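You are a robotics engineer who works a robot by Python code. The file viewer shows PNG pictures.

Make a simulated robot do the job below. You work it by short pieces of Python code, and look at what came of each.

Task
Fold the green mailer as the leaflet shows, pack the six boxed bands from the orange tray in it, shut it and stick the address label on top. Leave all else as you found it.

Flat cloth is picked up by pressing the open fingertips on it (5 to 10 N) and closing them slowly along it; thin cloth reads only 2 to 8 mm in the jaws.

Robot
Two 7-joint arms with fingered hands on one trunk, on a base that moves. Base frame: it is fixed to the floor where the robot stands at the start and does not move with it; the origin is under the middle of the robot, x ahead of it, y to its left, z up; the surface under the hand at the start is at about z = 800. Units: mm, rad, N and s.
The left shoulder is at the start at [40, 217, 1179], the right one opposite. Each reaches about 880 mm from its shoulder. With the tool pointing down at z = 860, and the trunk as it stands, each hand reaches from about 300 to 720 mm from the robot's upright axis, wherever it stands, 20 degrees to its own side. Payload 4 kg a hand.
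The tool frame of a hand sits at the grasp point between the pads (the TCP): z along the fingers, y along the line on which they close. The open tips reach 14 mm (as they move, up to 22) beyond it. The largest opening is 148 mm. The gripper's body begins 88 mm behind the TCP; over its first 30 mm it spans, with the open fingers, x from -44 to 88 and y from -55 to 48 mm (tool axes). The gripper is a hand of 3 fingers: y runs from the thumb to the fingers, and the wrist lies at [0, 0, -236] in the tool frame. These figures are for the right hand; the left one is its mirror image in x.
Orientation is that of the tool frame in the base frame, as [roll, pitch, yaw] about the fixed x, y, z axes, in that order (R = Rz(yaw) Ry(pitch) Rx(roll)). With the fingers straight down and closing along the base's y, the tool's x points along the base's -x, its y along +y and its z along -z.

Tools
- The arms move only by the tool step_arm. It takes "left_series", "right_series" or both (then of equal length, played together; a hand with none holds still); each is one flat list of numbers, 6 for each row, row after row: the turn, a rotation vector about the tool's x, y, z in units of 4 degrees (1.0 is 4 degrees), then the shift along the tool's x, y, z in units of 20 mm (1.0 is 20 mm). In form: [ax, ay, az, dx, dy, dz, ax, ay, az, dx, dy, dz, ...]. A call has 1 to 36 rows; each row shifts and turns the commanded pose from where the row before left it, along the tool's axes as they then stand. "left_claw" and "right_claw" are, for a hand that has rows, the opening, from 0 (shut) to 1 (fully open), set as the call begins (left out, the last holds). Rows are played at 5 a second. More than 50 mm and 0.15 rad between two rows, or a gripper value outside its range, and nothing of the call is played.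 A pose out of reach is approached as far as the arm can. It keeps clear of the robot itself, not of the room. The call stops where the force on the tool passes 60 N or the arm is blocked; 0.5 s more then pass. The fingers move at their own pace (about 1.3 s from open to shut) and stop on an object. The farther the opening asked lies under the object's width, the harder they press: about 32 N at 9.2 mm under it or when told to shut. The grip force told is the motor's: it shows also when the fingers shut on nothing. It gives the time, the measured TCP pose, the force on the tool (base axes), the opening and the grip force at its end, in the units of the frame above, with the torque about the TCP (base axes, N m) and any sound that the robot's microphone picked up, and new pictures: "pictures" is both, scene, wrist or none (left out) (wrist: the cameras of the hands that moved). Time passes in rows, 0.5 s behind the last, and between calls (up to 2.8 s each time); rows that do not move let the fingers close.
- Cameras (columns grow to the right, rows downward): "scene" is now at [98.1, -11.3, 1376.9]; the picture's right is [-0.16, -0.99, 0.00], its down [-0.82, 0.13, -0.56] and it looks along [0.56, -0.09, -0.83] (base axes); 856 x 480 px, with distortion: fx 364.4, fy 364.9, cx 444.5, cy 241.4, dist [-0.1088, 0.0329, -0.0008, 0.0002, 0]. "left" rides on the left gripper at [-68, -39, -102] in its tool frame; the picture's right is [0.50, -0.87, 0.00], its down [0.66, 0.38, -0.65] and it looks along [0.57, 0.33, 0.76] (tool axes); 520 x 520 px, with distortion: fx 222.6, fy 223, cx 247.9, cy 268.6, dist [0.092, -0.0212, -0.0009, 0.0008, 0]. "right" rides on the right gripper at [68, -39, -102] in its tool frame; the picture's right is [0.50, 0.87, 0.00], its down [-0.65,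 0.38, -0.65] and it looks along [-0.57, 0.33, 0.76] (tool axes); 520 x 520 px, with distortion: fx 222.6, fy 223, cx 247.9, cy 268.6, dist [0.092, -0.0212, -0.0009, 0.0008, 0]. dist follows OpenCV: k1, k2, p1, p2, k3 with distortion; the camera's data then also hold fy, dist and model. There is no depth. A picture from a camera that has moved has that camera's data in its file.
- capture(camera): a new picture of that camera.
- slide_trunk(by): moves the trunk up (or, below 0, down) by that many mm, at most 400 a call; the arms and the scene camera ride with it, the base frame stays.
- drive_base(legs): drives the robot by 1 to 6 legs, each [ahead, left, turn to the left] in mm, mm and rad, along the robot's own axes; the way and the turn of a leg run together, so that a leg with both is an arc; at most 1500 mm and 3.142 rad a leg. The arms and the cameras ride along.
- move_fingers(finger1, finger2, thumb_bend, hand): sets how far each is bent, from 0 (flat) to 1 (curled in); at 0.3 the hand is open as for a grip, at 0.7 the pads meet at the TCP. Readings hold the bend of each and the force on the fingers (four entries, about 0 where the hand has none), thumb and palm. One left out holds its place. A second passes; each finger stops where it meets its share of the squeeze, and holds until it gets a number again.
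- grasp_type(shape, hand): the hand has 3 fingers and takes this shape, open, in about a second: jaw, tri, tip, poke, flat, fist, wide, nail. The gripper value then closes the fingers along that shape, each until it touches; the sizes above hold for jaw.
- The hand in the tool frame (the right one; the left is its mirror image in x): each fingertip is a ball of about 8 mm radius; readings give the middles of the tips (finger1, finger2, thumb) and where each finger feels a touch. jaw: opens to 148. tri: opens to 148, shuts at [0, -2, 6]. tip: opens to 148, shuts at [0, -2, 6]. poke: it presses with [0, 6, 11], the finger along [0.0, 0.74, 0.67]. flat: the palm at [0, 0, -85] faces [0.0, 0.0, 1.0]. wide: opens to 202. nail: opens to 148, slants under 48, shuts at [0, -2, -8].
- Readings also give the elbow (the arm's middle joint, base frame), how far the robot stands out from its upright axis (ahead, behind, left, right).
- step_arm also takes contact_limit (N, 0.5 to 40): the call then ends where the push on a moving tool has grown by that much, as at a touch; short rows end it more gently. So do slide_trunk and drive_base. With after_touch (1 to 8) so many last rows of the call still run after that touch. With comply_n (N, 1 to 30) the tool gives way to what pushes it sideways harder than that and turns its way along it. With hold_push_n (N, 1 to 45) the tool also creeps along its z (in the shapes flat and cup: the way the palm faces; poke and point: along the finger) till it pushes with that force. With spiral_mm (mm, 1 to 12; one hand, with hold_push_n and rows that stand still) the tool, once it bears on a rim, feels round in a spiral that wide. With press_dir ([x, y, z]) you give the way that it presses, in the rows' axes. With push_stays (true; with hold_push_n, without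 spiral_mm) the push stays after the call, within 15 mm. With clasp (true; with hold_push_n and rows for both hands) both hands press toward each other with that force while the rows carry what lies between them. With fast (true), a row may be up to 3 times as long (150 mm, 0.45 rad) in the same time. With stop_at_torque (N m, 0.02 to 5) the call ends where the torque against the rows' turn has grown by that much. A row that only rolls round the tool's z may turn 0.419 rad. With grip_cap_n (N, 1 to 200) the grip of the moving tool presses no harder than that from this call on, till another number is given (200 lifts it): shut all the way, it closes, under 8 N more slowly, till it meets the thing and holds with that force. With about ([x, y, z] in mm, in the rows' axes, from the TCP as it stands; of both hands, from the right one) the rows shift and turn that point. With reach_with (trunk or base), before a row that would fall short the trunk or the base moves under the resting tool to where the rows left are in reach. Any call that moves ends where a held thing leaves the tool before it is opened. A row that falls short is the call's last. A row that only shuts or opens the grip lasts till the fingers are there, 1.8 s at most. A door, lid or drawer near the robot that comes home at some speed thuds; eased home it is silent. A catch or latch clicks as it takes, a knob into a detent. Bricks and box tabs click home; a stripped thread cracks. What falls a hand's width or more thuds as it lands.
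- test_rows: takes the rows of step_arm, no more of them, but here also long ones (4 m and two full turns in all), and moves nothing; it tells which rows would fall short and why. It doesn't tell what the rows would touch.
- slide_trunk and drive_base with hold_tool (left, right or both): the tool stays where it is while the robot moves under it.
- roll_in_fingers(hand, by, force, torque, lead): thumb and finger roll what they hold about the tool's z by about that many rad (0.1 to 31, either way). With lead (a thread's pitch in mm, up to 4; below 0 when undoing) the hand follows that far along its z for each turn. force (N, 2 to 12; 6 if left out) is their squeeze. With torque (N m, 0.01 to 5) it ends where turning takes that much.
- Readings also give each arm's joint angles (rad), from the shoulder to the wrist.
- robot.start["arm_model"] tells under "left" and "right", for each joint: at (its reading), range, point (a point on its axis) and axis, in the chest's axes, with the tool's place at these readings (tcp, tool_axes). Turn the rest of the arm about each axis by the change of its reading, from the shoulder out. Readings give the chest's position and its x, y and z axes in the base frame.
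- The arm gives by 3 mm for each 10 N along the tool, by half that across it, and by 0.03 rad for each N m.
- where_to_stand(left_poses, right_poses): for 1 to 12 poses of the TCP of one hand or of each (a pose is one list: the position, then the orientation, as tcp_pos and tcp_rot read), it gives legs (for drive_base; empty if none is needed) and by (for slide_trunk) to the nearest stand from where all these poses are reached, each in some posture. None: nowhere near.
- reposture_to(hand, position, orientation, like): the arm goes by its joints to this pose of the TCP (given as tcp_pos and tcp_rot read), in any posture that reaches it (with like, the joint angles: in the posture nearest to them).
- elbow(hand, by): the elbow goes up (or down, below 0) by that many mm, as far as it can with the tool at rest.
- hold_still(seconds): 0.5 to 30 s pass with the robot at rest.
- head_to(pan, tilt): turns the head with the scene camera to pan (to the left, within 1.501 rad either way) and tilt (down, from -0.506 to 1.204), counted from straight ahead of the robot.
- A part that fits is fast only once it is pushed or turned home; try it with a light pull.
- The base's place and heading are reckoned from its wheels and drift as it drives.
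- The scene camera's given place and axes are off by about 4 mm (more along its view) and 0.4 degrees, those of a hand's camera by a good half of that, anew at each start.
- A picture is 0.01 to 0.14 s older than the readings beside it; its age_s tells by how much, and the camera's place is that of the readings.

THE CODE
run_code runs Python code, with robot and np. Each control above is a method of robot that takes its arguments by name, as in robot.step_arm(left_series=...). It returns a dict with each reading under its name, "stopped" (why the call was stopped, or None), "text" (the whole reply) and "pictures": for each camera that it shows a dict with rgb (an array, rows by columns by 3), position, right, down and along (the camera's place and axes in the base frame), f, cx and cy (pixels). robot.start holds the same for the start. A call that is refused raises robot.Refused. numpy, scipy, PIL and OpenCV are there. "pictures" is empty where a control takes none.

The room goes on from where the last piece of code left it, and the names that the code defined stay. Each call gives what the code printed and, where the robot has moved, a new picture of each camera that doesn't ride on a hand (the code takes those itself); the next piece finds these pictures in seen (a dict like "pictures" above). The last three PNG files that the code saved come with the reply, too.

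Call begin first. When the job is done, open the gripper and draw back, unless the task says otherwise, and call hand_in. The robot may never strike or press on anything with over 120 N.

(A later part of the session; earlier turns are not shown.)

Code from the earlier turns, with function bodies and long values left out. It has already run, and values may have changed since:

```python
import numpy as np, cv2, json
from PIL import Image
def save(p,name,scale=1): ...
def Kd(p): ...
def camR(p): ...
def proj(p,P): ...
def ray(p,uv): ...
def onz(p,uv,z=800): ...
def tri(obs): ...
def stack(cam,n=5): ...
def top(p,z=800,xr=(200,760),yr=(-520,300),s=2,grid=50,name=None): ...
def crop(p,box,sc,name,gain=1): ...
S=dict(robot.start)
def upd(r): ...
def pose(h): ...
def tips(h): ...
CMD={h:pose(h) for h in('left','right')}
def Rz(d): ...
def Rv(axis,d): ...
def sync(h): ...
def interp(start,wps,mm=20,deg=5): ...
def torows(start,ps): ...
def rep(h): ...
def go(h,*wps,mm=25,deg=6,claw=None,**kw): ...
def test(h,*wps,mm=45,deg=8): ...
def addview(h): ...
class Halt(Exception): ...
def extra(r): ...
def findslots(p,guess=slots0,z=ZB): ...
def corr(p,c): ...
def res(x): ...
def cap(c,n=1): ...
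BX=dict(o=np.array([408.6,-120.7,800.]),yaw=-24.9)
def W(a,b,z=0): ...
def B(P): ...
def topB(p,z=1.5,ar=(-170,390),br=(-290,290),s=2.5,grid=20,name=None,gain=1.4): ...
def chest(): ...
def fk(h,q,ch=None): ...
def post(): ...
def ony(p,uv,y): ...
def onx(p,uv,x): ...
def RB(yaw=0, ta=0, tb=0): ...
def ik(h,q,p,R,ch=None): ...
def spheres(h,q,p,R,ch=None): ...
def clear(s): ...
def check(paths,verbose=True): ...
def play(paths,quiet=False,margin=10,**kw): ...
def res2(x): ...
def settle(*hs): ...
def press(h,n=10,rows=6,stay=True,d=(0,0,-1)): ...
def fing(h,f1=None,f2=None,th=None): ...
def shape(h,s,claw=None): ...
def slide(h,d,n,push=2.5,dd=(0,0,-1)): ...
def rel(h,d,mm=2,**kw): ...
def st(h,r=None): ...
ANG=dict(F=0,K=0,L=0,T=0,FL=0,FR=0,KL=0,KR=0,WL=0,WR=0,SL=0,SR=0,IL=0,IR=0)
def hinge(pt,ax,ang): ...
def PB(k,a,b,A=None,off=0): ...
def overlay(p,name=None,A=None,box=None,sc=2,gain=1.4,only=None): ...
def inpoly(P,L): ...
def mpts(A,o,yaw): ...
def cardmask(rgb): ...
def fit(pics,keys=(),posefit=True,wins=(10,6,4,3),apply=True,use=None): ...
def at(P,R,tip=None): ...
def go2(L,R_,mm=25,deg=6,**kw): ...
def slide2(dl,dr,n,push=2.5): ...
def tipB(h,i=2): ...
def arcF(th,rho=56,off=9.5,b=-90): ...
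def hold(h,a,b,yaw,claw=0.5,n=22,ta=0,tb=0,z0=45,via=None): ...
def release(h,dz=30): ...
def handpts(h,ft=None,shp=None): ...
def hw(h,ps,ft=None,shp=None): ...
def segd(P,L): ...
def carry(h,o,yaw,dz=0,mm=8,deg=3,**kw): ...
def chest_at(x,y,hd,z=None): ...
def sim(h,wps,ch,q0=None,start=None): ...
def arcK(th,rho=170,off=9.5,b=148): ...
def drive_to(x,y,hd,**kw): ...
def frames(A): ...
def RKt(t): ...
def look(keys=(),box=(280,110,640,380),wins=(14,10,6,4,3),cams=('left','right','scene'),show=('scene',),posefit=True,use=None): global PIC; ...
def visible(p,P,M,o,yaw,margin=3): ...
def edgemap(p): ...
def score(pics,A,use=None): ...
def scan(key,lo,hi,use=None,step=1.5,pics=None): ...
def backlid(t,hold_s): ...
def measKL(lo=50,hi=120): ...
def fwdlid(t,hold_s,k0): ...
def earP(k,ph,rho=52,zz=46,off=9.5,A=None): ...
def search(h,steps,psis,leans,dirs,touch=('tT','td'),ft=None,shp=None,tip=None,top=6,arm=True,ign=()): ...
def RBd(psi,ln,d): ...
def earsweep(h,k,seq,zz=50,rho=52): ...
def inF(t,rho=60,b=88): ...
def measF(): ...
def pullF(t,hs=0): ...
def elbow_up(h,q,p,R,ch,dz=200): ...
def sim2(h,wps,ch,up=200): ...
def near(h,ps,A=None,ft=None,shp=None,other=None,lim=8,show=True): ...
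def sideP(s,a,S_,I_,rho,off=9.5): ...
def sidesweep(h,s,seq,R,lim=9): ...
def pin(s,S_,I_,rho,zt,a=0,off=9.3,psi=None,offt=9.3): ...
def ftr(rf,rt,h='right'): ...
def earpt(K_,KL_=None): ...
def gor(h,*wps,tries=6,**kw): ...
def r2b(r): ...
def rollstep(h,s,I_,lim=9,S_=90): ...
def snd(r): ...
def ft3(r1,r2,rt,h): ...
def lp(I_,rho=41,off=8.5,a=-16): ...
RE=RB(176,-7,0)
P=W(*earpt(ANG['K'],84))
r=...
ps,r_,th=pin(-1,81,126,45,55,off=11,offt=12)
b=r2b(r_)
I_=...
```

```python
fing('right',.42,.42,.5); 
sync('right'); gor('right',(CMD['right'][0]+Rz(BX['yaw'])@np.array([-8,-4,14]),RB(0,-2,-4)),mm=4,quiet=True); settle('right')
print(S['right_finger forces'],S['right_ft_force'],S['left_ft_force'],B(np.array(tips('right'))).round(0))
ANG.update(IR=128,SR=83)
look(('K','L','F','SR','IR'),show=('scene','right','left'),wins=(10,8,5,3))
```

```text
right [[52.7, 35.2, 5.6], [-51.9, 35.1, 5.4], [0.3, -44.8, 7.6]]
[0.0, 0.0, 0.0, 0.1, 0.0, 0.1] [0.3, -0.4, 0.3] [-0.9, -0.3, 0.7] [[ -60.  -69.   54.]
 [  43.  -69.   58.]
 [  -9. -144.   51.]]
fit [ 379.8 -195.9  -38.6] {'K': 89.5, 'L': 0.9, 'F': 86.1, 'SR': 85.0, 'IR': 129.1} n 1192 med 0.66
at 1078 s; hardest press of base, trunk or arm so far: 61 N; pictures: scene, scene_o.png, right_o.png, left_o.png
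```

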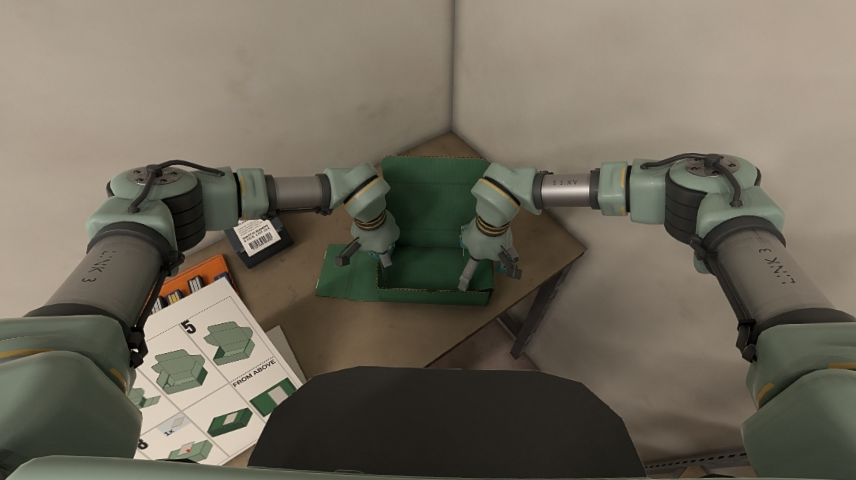

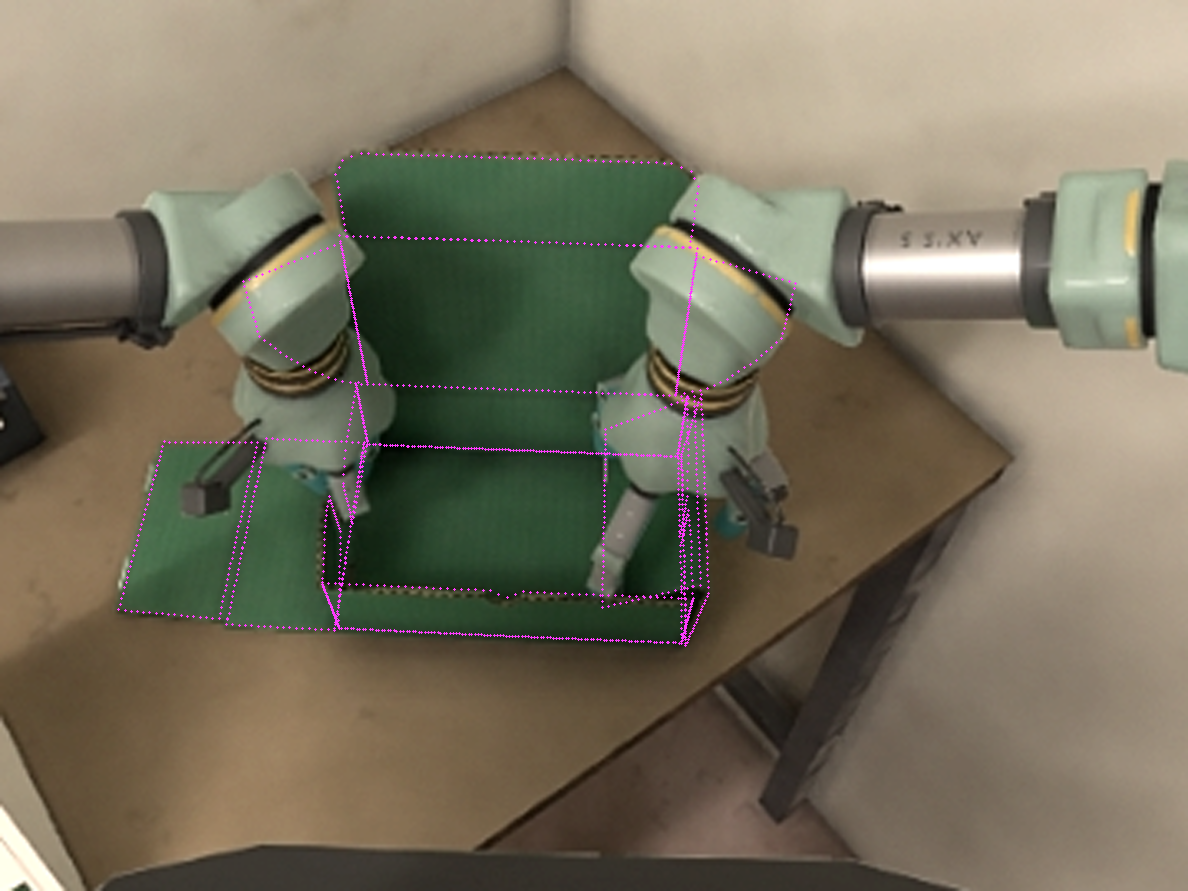

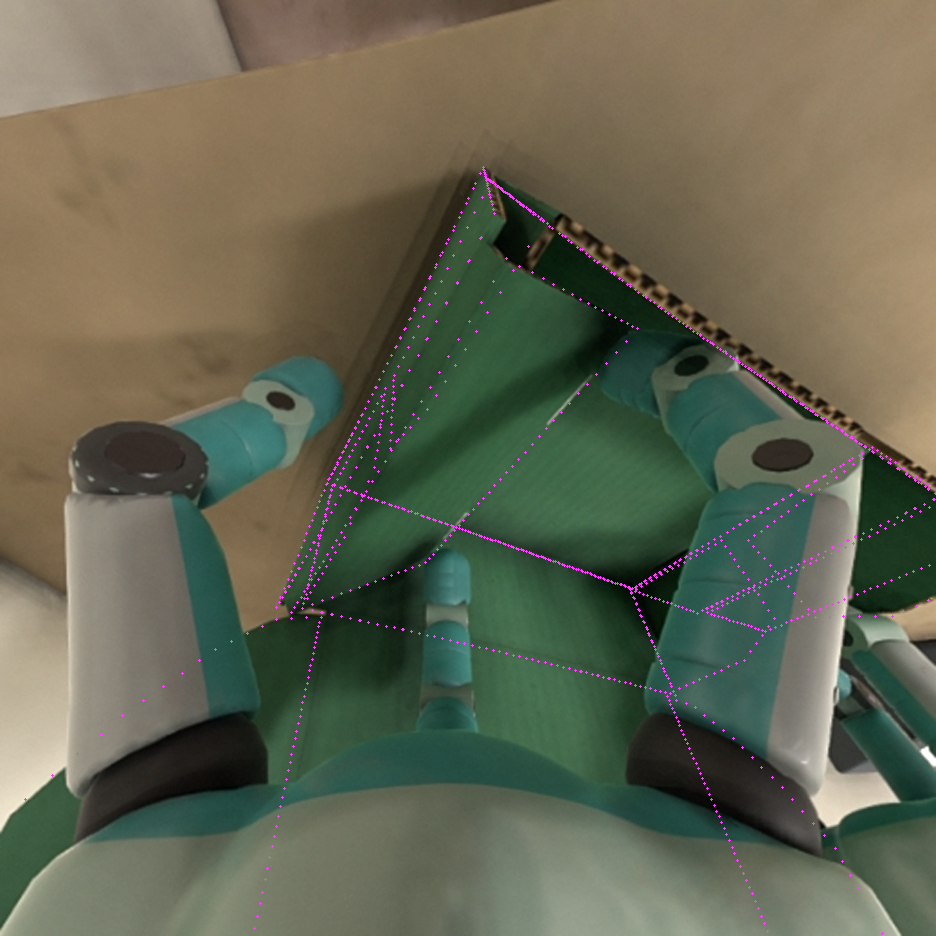

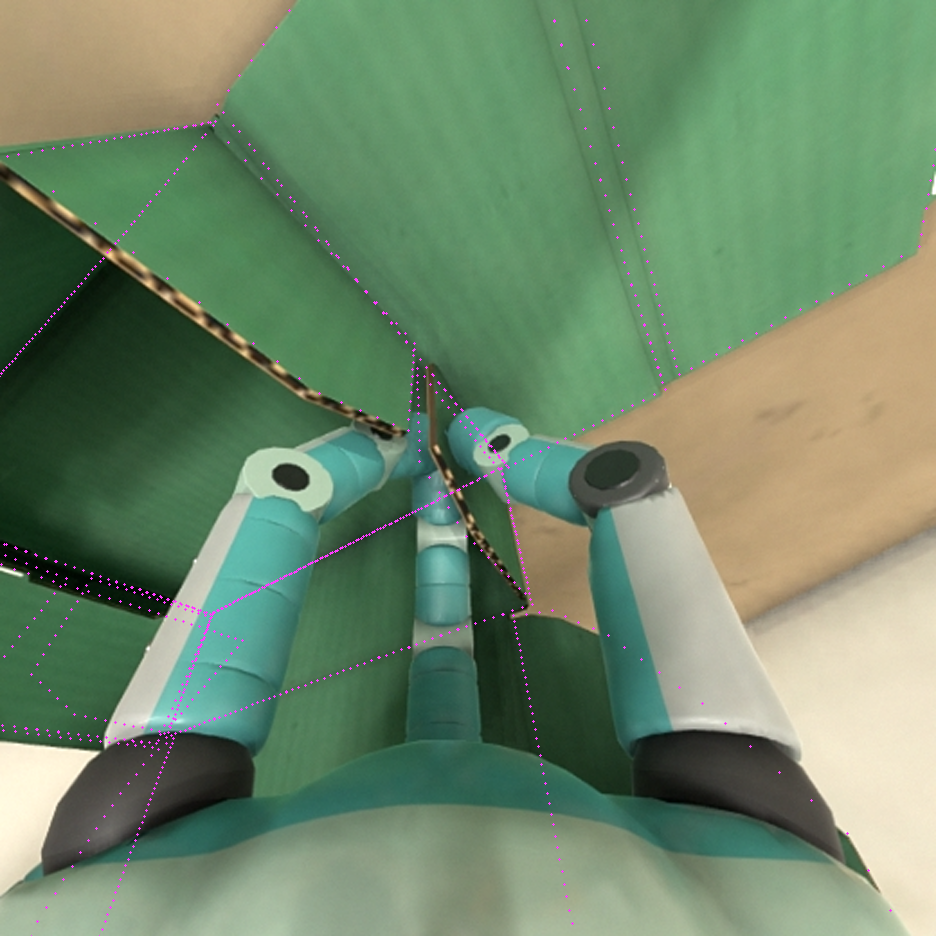

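```python
def pin2(s,S_,I_,rho,zt,a=-6,off=9.0,offt=8.8,ta=-2):
    n='L' if s>0 else 'R'
    Pf=B(sideP(s,a,S_,I_,rho,off)); Pt=PB('S'+n,a,s*(115.5+zt),{'S'+n:S_},-offt)
    v=Pf-Pt; D=np.hypot(v[1],v[2]); th=np.degrees(np.arctan2(v[2],-s*v[1])); r=D/1.5
    return at(W(*Pf),RB(0 if s<0 else 180,ta,s*th),(0,r/2,6)),r,th
gor('right',CMD['right'][0]+Rz(BX['yaw'])@np.array([5,0,12]),mm=5,quiet=True)
ps,r_,th=pin2(-1,90,118,44,57); print(r_,th)
gor('right',(ps[0]+Rz(BX['yaw'])@np.array([0,-12,3]),ps[1]),mm=5,deg=3,quiet=True)
b=r2b(r_); fing('right',b,b,b); fing('right',b,b,b); print(S['right_finger forces'],B(np.array(tips('right'))).round(0))
for db in (-7,-3,0):
    gor('right',(ps[0]+Rz(BX['yaw'])@np.array([0,db,0]),ps[1]),mm=2,quiet=True); print(S['right_finger forces'],B(np.array(tips('right'))).round(0))
ANG['SR']=89
look(('K','F','SR','IR'),show=('right',),wins=(8,5,3))
```

```text
38.213553146254675 5.8878468561241295
right [[34.9, 20.2, 6.1], [-35.2, 19.7, 6.0], [-0.1, -40.7, 5.0]]
right [[34.9, 20.2, 6.1], [-35.2, 19.7, 6.0], [-0.1, -40.7, 5.0]]
[0.0, 0.0, 0.0, 0.0, 0.1, 0.0] [[ -42.  -77.   65.]
 [  28.  -77.   68.]
 [  -7. -137.   61.]]
[0.1, 0.1, 0.0, 0.1, 0.0, 0.1] [[ -40.  -74.   63.]
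 [  30.  -74.   66.]
 [  -5. -134.   59.]]
[0.0, 0.0, 0.0, 0.0, 0.2, 0.0] [[ -41.  -69.   62.]
 [  29.  -70.   65.]
 [  -6. -130.   58.]]
[0.1, 0.1, 0.0, 0.0, 1.1, 0.1] [[ -40.  -68.   63.]
 [  30.  -68.   66.]
 [  -4. -128.   57.]]
fit [ 380.1 -195.   -38.7] {'K': 89.4, 'F': 85.9, 'SR': 85.1, 'IR': 127.8} n 1217 med 0.61
at 1085 s; hardest press of base, trunk or arm so far: 61 N; pictures: scene, right_o.png
```

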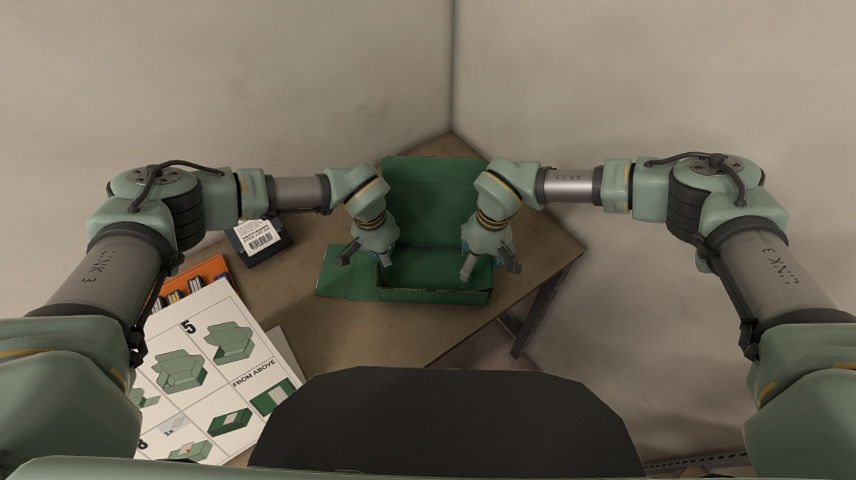

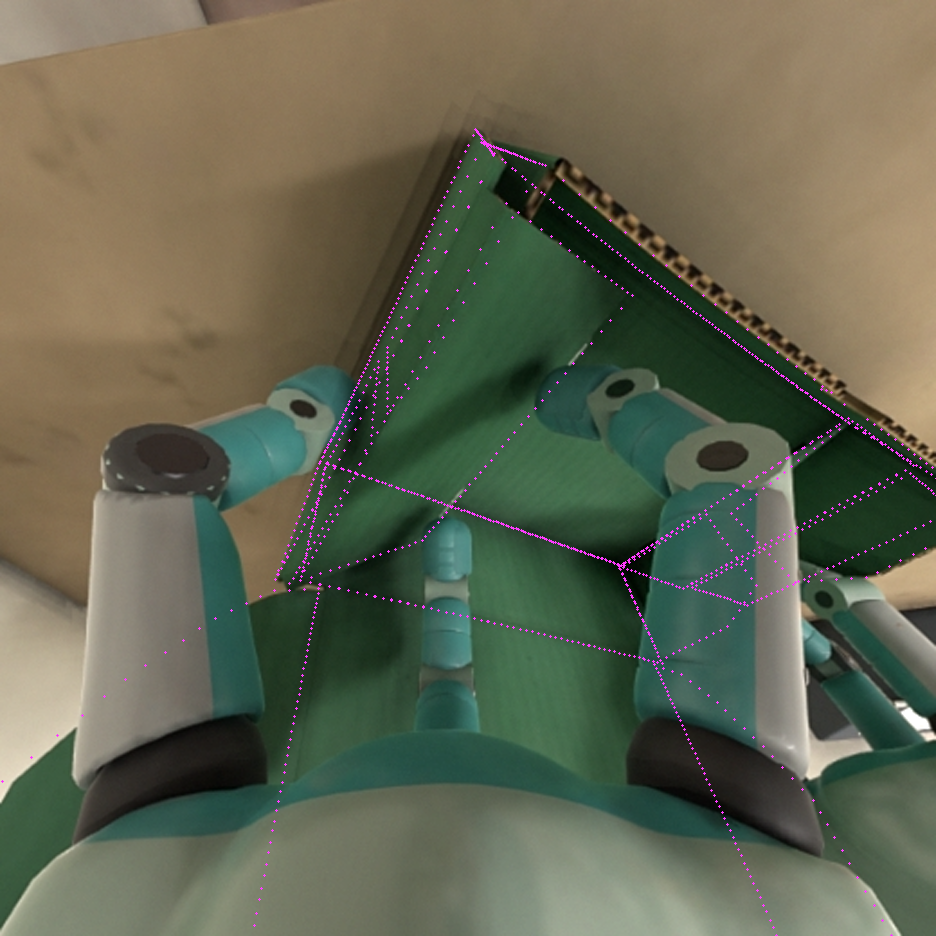

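```python
for db in (2,4.5):
    gor('right',(ps[0]+Rz(BX['yaw'])@np.array([0,db,0]),ps[1]),mm=1.5,quiet=True); print(S['right_finger forces'],B(np.array(tips('right'))).round(0),S['left_ft_force'])
look(('K','F','SR','IR'),show=('right',),wins=(8,5,3))
p=cap('right',3)
im=np.clip(p['rgb']*2.0,0,255).astype(np.uint8)
Image.fromarray(np.hstack([cv2.resize(im[60:150,250:340],None,fx=7,fy=7,interpolation=cv2.INTER_CUBIC),cv2.resize(im[270:360,130:220],None,fx=7,fy=7,interpolation=cv2.INTER_CUBIC)])).save('r.png')
```

```text
[0.1, 0.1, 0.1, 0.1, 1.2, 0.1] [[ -40.  -66.   62.]
 [  30.  -66.   65.]
 [  -5. -125.   58.]] [0.9, 0.8, 0.4]
[0.0, 0.0, 0.0, 0.0, 0.9, 0.1] [[ -41.  -62.   62.]
 [  29.  -62.   64.]
 [  -6. -123.   57.]] [-0.1, 0.5, 1.2]
fit [ 382.9 -191.8  -38.8] {'K': 90.0, 'F': 86.2, 'SR': 82.0, 'IR': 129.7} n 1231 med 0.63
at 1087 s; hardest press of base, trunk or arm so far: 61 N; pictures: scene, right_o.png, r.png
```

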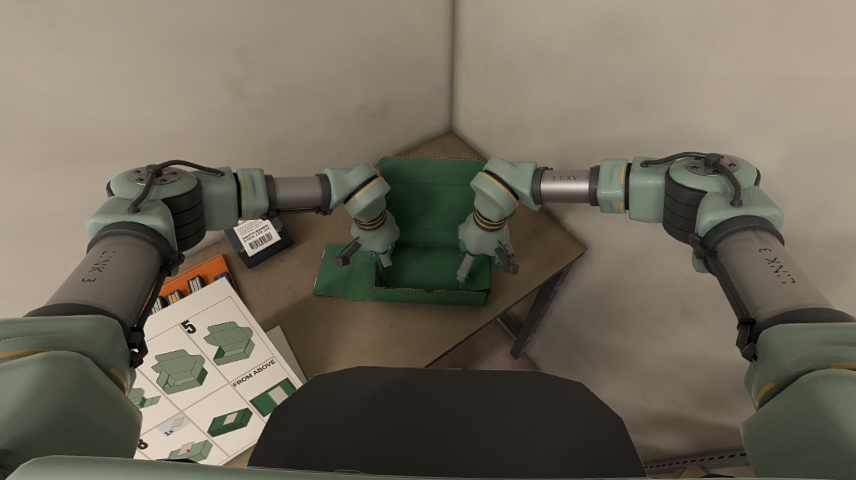

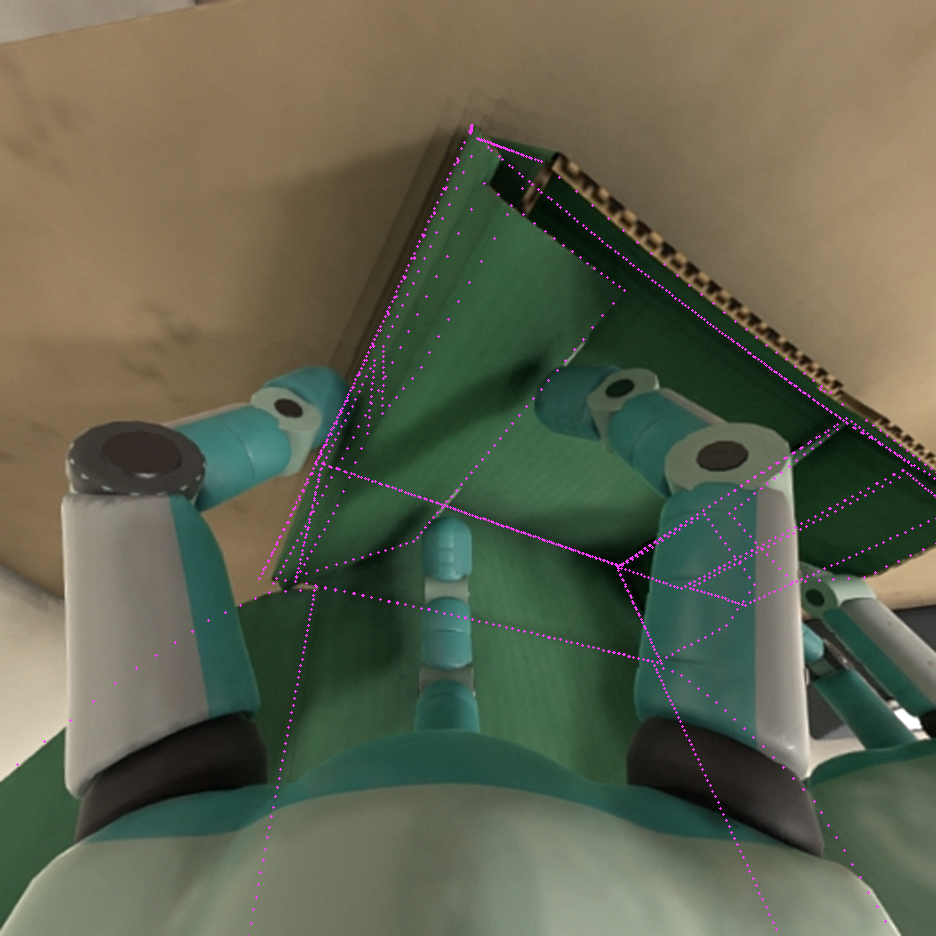

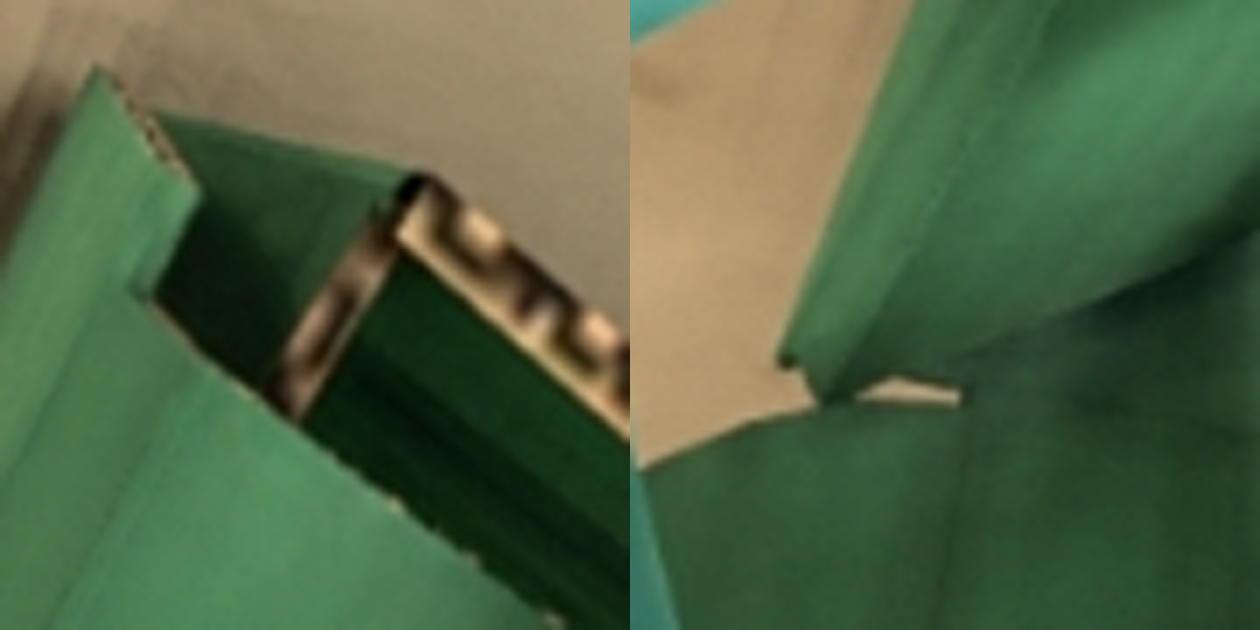

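```python
gor('right',CMD['right'][0]+Rz(BX['yaw'])@np.array([0,-6,6]),mm=3,quiet=True)
r=upd(robot.step_arm(left_series=[0]*6*6,left_claw=.27)); extra(r); sync('left')
ANG['K']=83
look(('K','F','FL','KL'),show=(),wins=(10,8,5,3))
def fpt(F_,FL_=None): return PB('FL',-74.5-45,112.5+55,{'F':F_,'FL':FL_ or ANG['FL']})
RE2=RB(182,-2,0); Pq=W(*fpt(ANG['F']))+Rz(BX['yaw'])@np.array([0,-2,0]); near('left',at(Pq,RE2,(0,-2,6)),lim=10)
gor('left',CMD['left'][0]+[0,0,45],mm=10,quiet=True); gor('left',at(Pq+[0,0,40],RE2,(0,-2,6)),quiet=True); settle('left')
look(('K','F','FL','KL'),show=('left',),wins=(8,5,3))
```

```text
fit [ 382.9 -191.3  -39. ] {'K': 83.5, 'F': 86.0, 'FL': 84.1, 'KL': 86.6} n 1255 med 0.64
{'1T-FL': 7, '1d-FL': 8, '2T-KL': 8, '2d-KL': 8, '1m-F': 10, '1m-FL': 10}
fit [ 383.1 -191.1  -38.8] {'K': 83.7, 'F': 86.1, 'FL': 82.2, 'KL': 86.9} n 1370 med 0.52
at 1093 s; hardest press of base, trunk or arm so far: 61 N; pictures: scene, left_o.png
```

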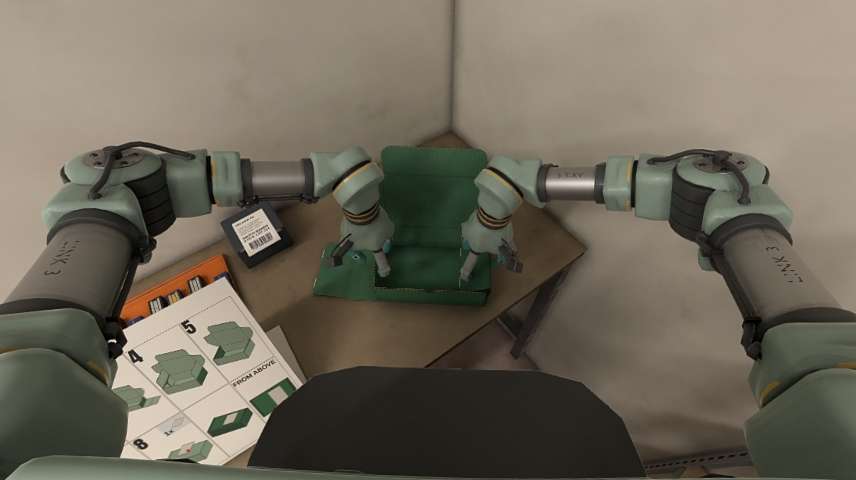

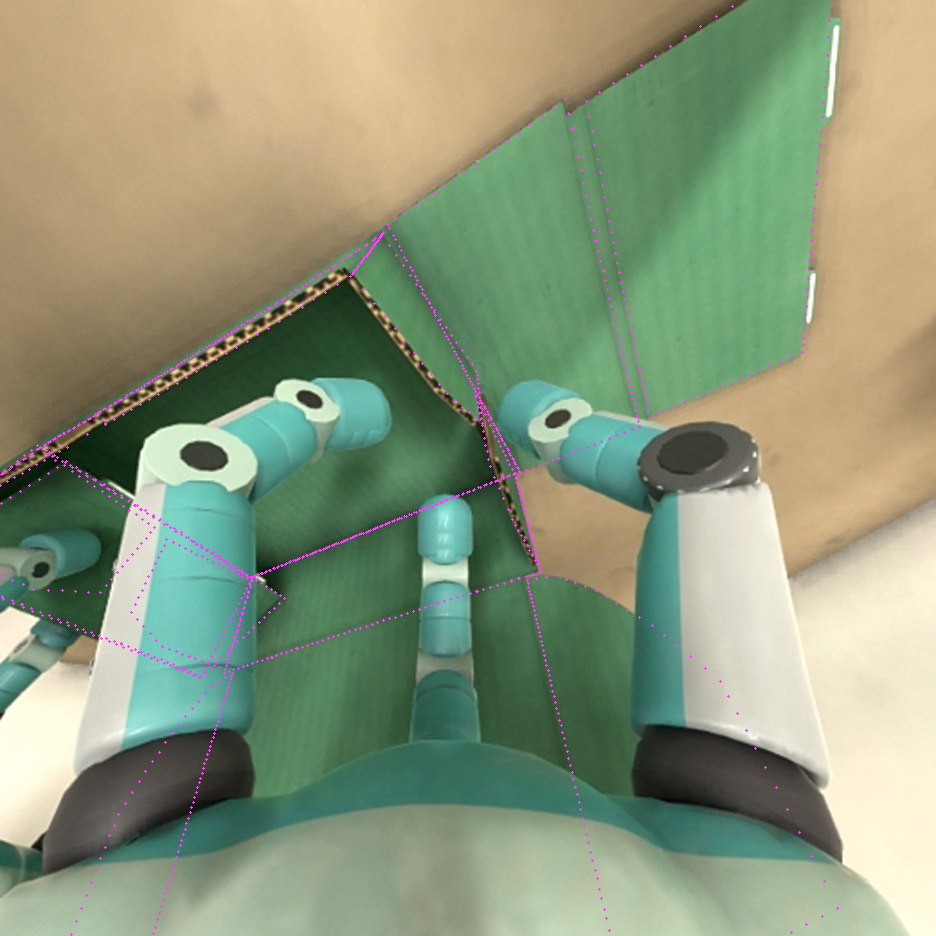

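```python
gor('left',at(Pq,RE2,(0,-2,6)),mm=10,quiet=True); settle('left')
r=upd(robot.step_arm(left_series=[0]*6*8,left_claw=0,grip_cap_n=8)); extra(r); print(S['left_finger forces'],S['left_ft_force'])
gor('left',at(W(*fpt(89.5,88)),RE2,(0,-2,6)),mm=1.5,quiet=True); settle('left'); print(S['left_ft_force'])
ANG['F']=89; look(('K','F'),show=(),wins=(6,4,3))
for i in range(3):
    if ANG['F']>89.7: break
    d=min(2,90.3-ANG['F']); gor('left',CMD['left'][0]+Rz(BX['yaw'])@np.array([.8*d,0,-d]),mm=1,quiet=True); settle('left'); look(('K','F'),show=(),wins=(4,3))
r=upd(robot.step_arm(left_series=[0]*6*8,left_claw=.27)); extra(r); sync('left')
gor('left',CMD['left'][0]+[0,0,50],mm=10,quiet=True); settle('left')
look(('K','F','FL','KL'),show=('left',),wins=(6,4,3))
```

```text
[9.1, 0.0, 0.1, 0.1, 7.9, 0.0] [-0.2, 0.7, 0.1]
[0.0, 0.1, 0.3]
fit [ 382.3 -190.7  -39.1] {'K': 83.3, 'F': 91.4} n 1264 med 0.51
fit [ 382.7 -191.1  -39.4] {'K': 83.4, 'F': 91.5, 'FL': 83.6, 'KL': 86.3} n 1291 med 0.5
at 1105 s; hardest press of base, trunk or arm so far: 61 N; pictures: scene, left_o.png
```

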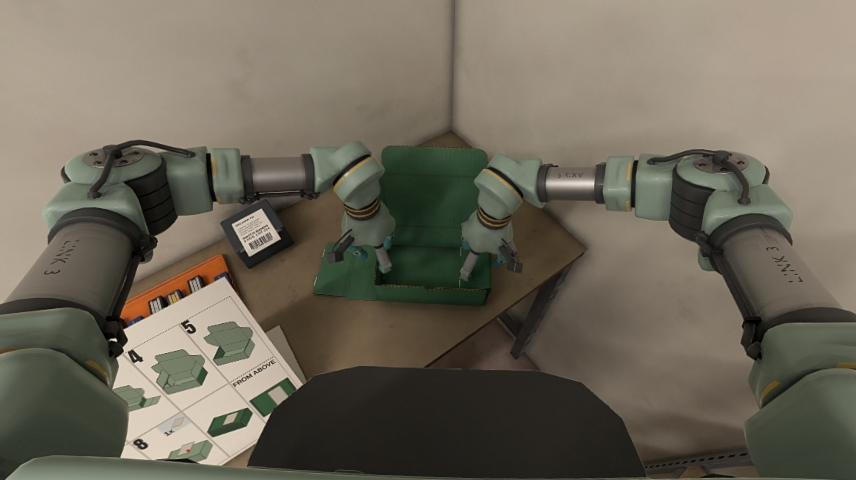

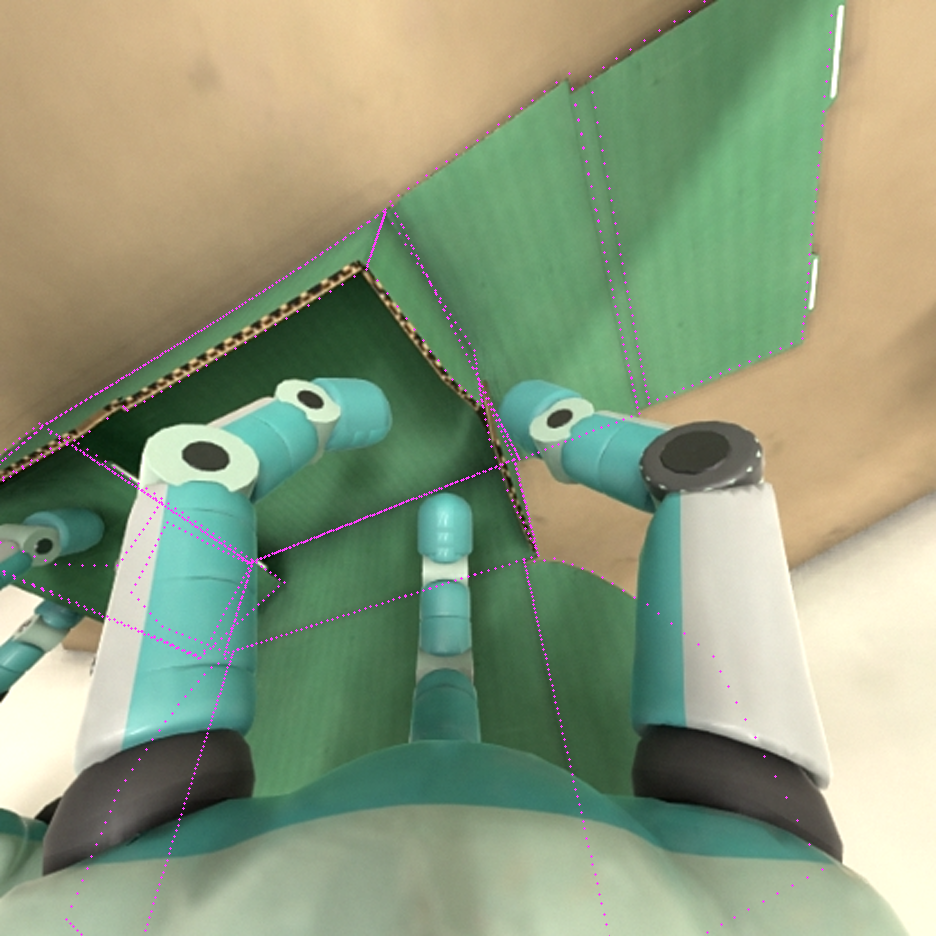

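```python
near('left',(W(2,52,16),RB(120,0,0)),lim=14)
hold('left',2,52,120,claw=.27,n=15,z0=45,via=[(W(0,56,108),RB(125,0,0))])
look(('K','F','SR','IR'),show=(),wins=(6,4,3))
ps,r_,th=pin2(-1,90,118,44,57); b=r2b(r_); fing('right',b,b,b)
for db in (-6,-2,1.5):
    gor('right',(ps[0]+Rz(BX['yaw'])@np.array([0,db,0]),ps[1]),mm=2,quiet=True); print(S['right_finger forces'],B(np.array(tips('right'))).round(0).tolist())
ANG.update(SR=89,IR=133)
look(('K','F','SR','IR'),show=('right',),wins=(8,5,3))
```

```text
{'tT-base': 0, '1T-base': 0, '2T-base': 0, 'tT-table': 2, '1T-table': 2, '2T-table': 2, '2d-base': 5, 'td-base': 5, '1d-base': 5, '2d-table': 7, 'td-table': 7, '1d-table': 7}
  >> stopped in row 6 (left hand): the force on the tool changed by as much as was asked; the commanded pose now lies on the row's line, as far along as the tool got
l t=1112.7 p=[ 418.6 -152.3  817. ] err=[ 1.6 -2.9 -1.2] 0.4deg F=[-0.8, 2.6, 20.4] ff=[4.0, 5.4, 0.0, 0.1, 10.1, 0.1] w=40.3 elb=[417.8, 94.0, 1193.4]
l tips [[-20.9, 67.1, 11.8], [4.0, 26.2, 12.5], [26.7, 66.1, 12.6]] F [-2.3  1.5 20.4] [[-21.9, 15.5, 13.2], [21.6, 12.7, 14.1], [0.4, -29.4, 13.7]] [4.0, 5.4, 10.1]
fit [ 382.  -190.8  -39.2] {'K': 83.3, 'F': 92.2, 'SR': 83.7, 'IR': 129.1} n 1260 med 0.5
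right [[34.9, 20.2, 6.1], [-35.2, 19.7, 6.0], [-0.1, -40.2, 6.6]]
[0.1, 0.1, 0.1, 0.0, 0.0, 0.1] [[-42.0, -73.0, 64.0], [28.0, -73.0, 67.0], [-7.0, -133.0, 59.0]]
[0.0, 0.1, 0.0, 0.1, 0.1, 0.1] [[-40.0, -66.0, 62.0], [30.0, -66.0, 65.0], [-5.0, -127.0, 58.0]]
[0.0, 0.0, 0.0, 0.0, 1.8, 0.1] [[-42.0, -64.0, 62.0], [28.0, -64.0, 65.0], [-7.0, -122.0, 57.0]]
fit [ 381.8 -191.   -39.4] {'K': 80.5, 'F': 91.9, 'SR': 91.0, 'IR': 127.3} n 1306 med 0.53
at 1118 s; hardest press of base, trunk or arm so far: 61 N; pictures: scene, right_o.png
```

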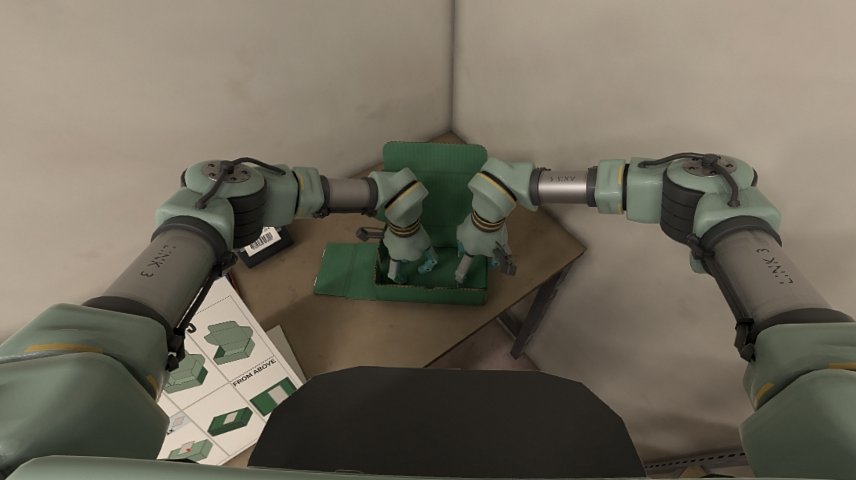

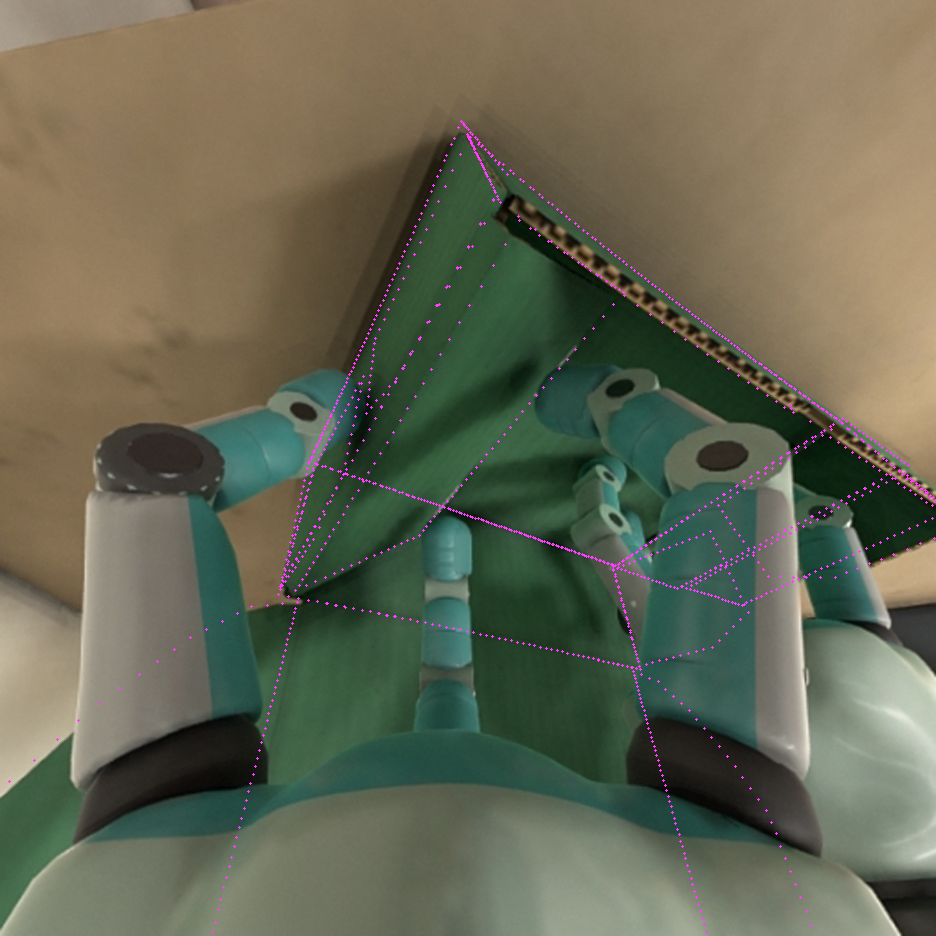

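```python
def rollstep(h,s,I_,lim=9,S_=90.5,a=-6,ta=-2):
    rho=np.interp(I_,[98,135,150,165,180],[45,45,45,46,48]); zt=np.interp(I_,[98,110,122,135,150,165,178],[58,57,56,52,44,36,28])
    ps,r,th=pin2(s,S_,I_,rho,zt,a=a,ta=ta,offt=8.3)
    gor(h,ps,mm=5,deg=3,quiet=True)
    f0=list(S[h+'_finger forces']); b=r2b(r); r_=upd(robot.move_fingers(hand=h,finger1=b,finger2=b,thumb_bend=b)); extra(r_)
    r_=robot.hold_still(seconds=.5); upd(r_); extra(r_); f=S[h+'_finger forces']
    print(I_,'r',round(r,1),f0[:2]+f0[4:5],f[:2]+f[4:5],S[h+'_ft_force'],B(np.array(tips(h))).round(0).tolist())
    if max(f)>lim: raise Halt('force')
for I_ in (127,134): rollstep('right',-1,I_,lim=4)
sync('left'); p0=pose('left')[0].copy(); p0[2]=835
gor('left',p0,mm=6,quiet=True); p0[2]=912; gor('left',p0,mm=15,quiet=True)
RE=RB(176,-7,0); P=W(*earpt(ANG['K']))
gor('left',at(P+[0,0,48],RE,(0,-2,6)),claw=.3,deg=8,quiet=True); settle('left')
look(('K','F','SR','IR','KL'),show=('right',),wins=(8,5,3))
P=W(*earpt(ANG['K'])); near('left',at(P,RE,(0,-2,6)),lim=12)
```

```text
127 r 36.7 [0.1, 0.0, 1.0] [0.0, 0.0, 1.3] [-0.5, 0.6, 1.0] [[-39.0, -67.0, 55.0], [27.0, -67.0, 57.0], [-6.0, -124.0, 56.0]]
134 r 35.0 [0.5, 0.1, 0.1] [0.1, 0.1, 0.3] [0.4, 0.6, 0.5] [[-37.0, -73.0, 51.0], [24.0, -72.0, 52.0], [-6.0, -126.0, 55.0]]
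  >> stopped in row 3 (right hand): the held thing left the tool; the commanded pose is now the measured one
l t=1127.7 p=[ 419.  -152.3  834.8] err=[0. 0. 0.] 0.0deg F=[0.4, 0.2, -0.5] ff=[0.1, 0.1, 0.0, 0.0, 0.1, 0.0] w=41.4 elb=[422.9, 97.4, 1203.0]
fit [ 384.6 -190.9  -38.9] {'K': 79.9, 'F': 89.9, 'SR': 87.4, 'IR': 129.6, 'KL': 86.6} n 1249 med 0.56
{'2T-KL': 8, '2d-KL': 9, '1T-FL': 10, '1d-FL': 11, '1T-KL': 11, '2m-KL': 12}
at 1133 s; hardest press of base, trunk or arm so far: 61 N; pictures: scene, right_o.png
```

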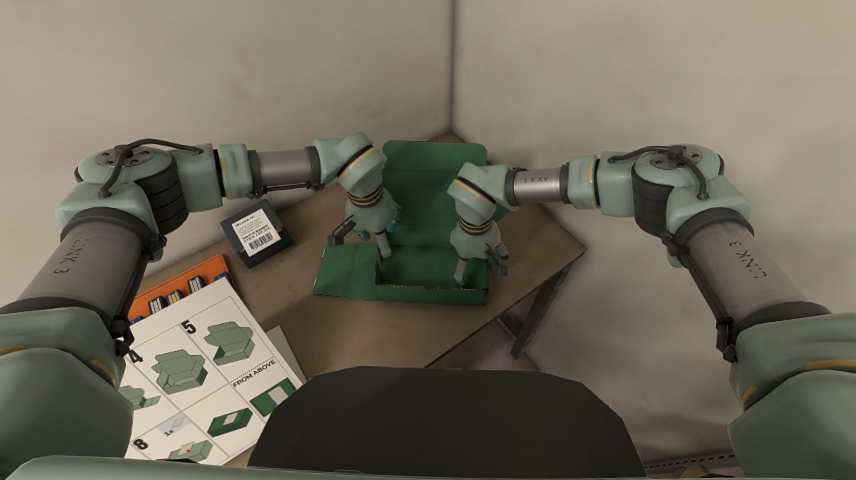

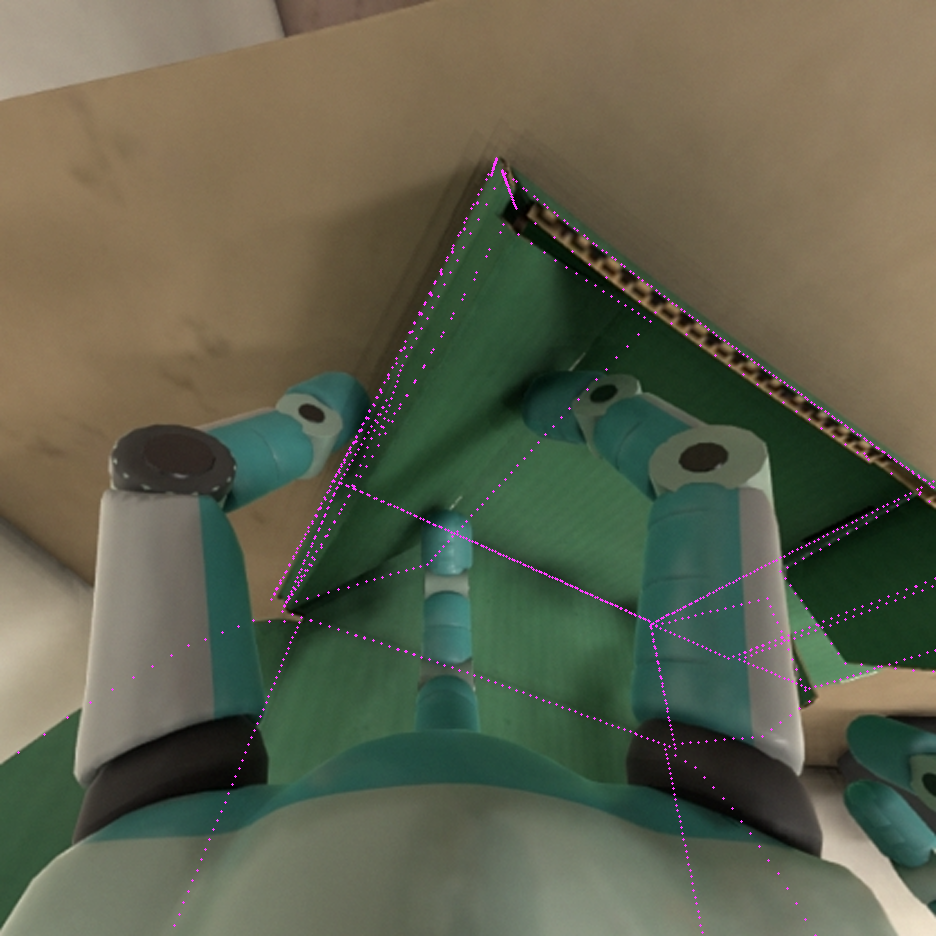

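```python
gor('left',at(P,RE,(0,-2,6)),mm=10,quiet=True); settle('left')
r=upd(robot.step_arm(left_series=[0]*6*8,left_claw=0,grip_cap_n=12)); extra(r); print(S['left_finger forces'],S['left_ft_force'])
for K_ in (84,88,91.5):
    r=gor('left',at(W(*earpt(K_,90)),RE,(0,-2,6)),mm=2.5,quiet=True,tries=12); print(K_,S['left_ft_force'])
settle('left'); ANG.update(K=89,KL=90,IR=137,SR=89)
look(('K','F','SR'),show=('scene',),wins=(10,8,5,3)); print(S['right_finger forces'])
```

```text
[11.0, 11.0, 0.1, 0.0, 13.6, 0.0] [-0.3, -0.9, 0.8]
84 [0.9, 0.4, 1.2]
88 [-0.3, 0.1, 2.5]
91.5 [0.3, 1.3, 3.2]
fit [ 382.4 -189.7  -38.6] {'K': 88.4, 'F': 90.6, 'SR': 87.2} n 1129 med 0.56
[0.0, 0.1, 0.0, 0.0, 1.2, 0.0]
at 1143 s; hardest press of base, trunk or arm so far: 61 N; pictures: scene, scene_o.png
```

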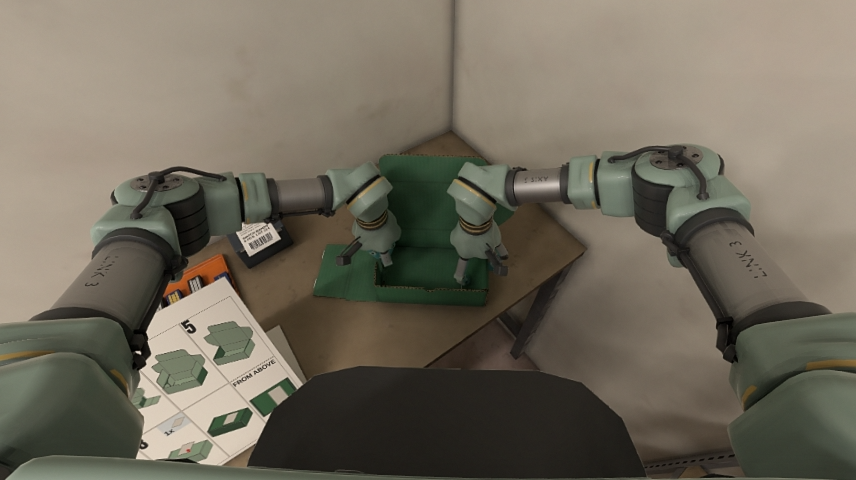

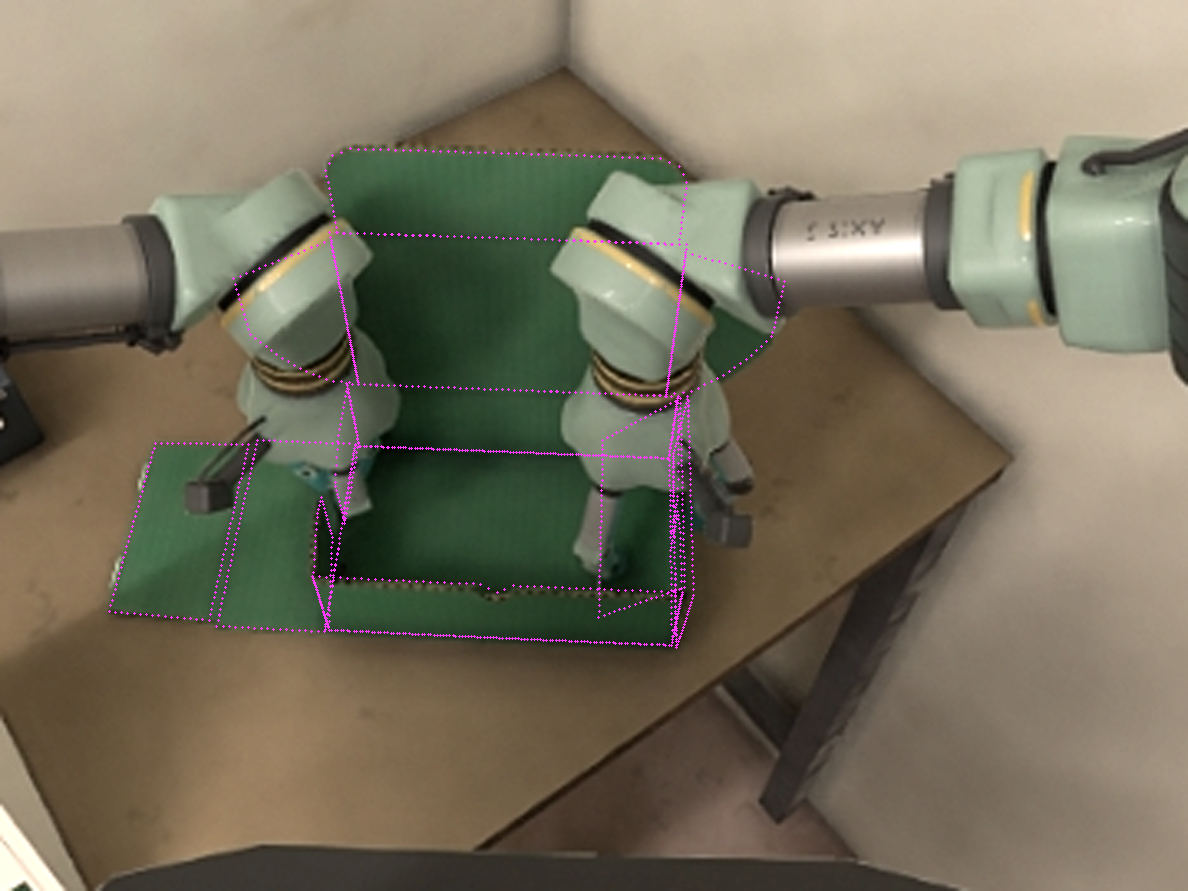

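```python
gor('left',CMD['left'][0]+Rz(BX['yaw'])@np.array([-.8,0,-1.2]),mm=1.5,quiet=True)
gor('right',CMD['right'][0]+Rz(BX['yaw'])@np.array([0,3,0]),mm=1,quiet=True); print(S['right_finger forces'])
try:
    for I_ in (141,148,155,162,168): rollstep('right',-1,I_,lim=4,S_=91)
except Halt as e: print(e)
ANG.update(IR=I_,SR=90)
look(('K','F','SR'),show=('right','left'),wins=(8,5,3))
```

```text
[0.0, 0.0, 0.0, 0.1, 1.5, 0.0]
141 r 32.9 [0.4, 0.1, 1.1] [0.1, 0.0, 0.7] [-0.2, -0.8, 0.1] [[-36.0, -74.0, 45.0], [23.0, -73.0, 46.0], [-5.0, -123.0, 51.0]]
148 r 30.5 [0.2, 0.0, 0.0] [0.4, 0.0, 0.2] [0.1, 1.1, 0.3] [[-34.0, -75.0, 40.0], [21.0, -76.0, 42.0], [-6.0, -124.0, 46.0]]
155 r 27.8 [0.4, 0.0, 0.0] [0.4, 0.0, 1.7] [-1.3, -0.7, 1.2] [[-33.0, -80.0, 35.0], [19.0, -81.0, 39.0], [-6.0, -122.0, 44.0]]
162 r 24.8 [0.6, 0.0, 0.0] [0.8, 0.0, 1.2] [-0.6, -0.7, 0.0] [[-29.0, -86.0, 33.0], [18.0, -85.0, 35.0], [-4.0, -125.0, 41.0]]
168 r 22.0 [0.6, 0.1, 0.1] [0.2, 0.4, 0.8] [-0.5, -0.2, 0.4] [[-27.0, -89.0, 30.0], [15.0, -90.0, 31.0], [-5.0, -124.0, 35.0]]
fit [ 381.4 -190.7  -38.2] {'K': 89.4, 'F': 89.5, 'SR': 89.4} n 1088 med 0.52
at 1160 s; hardest press of base, trunk or arm so far: 61 N; pictures: scene, right_o.png, left_o.png
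```

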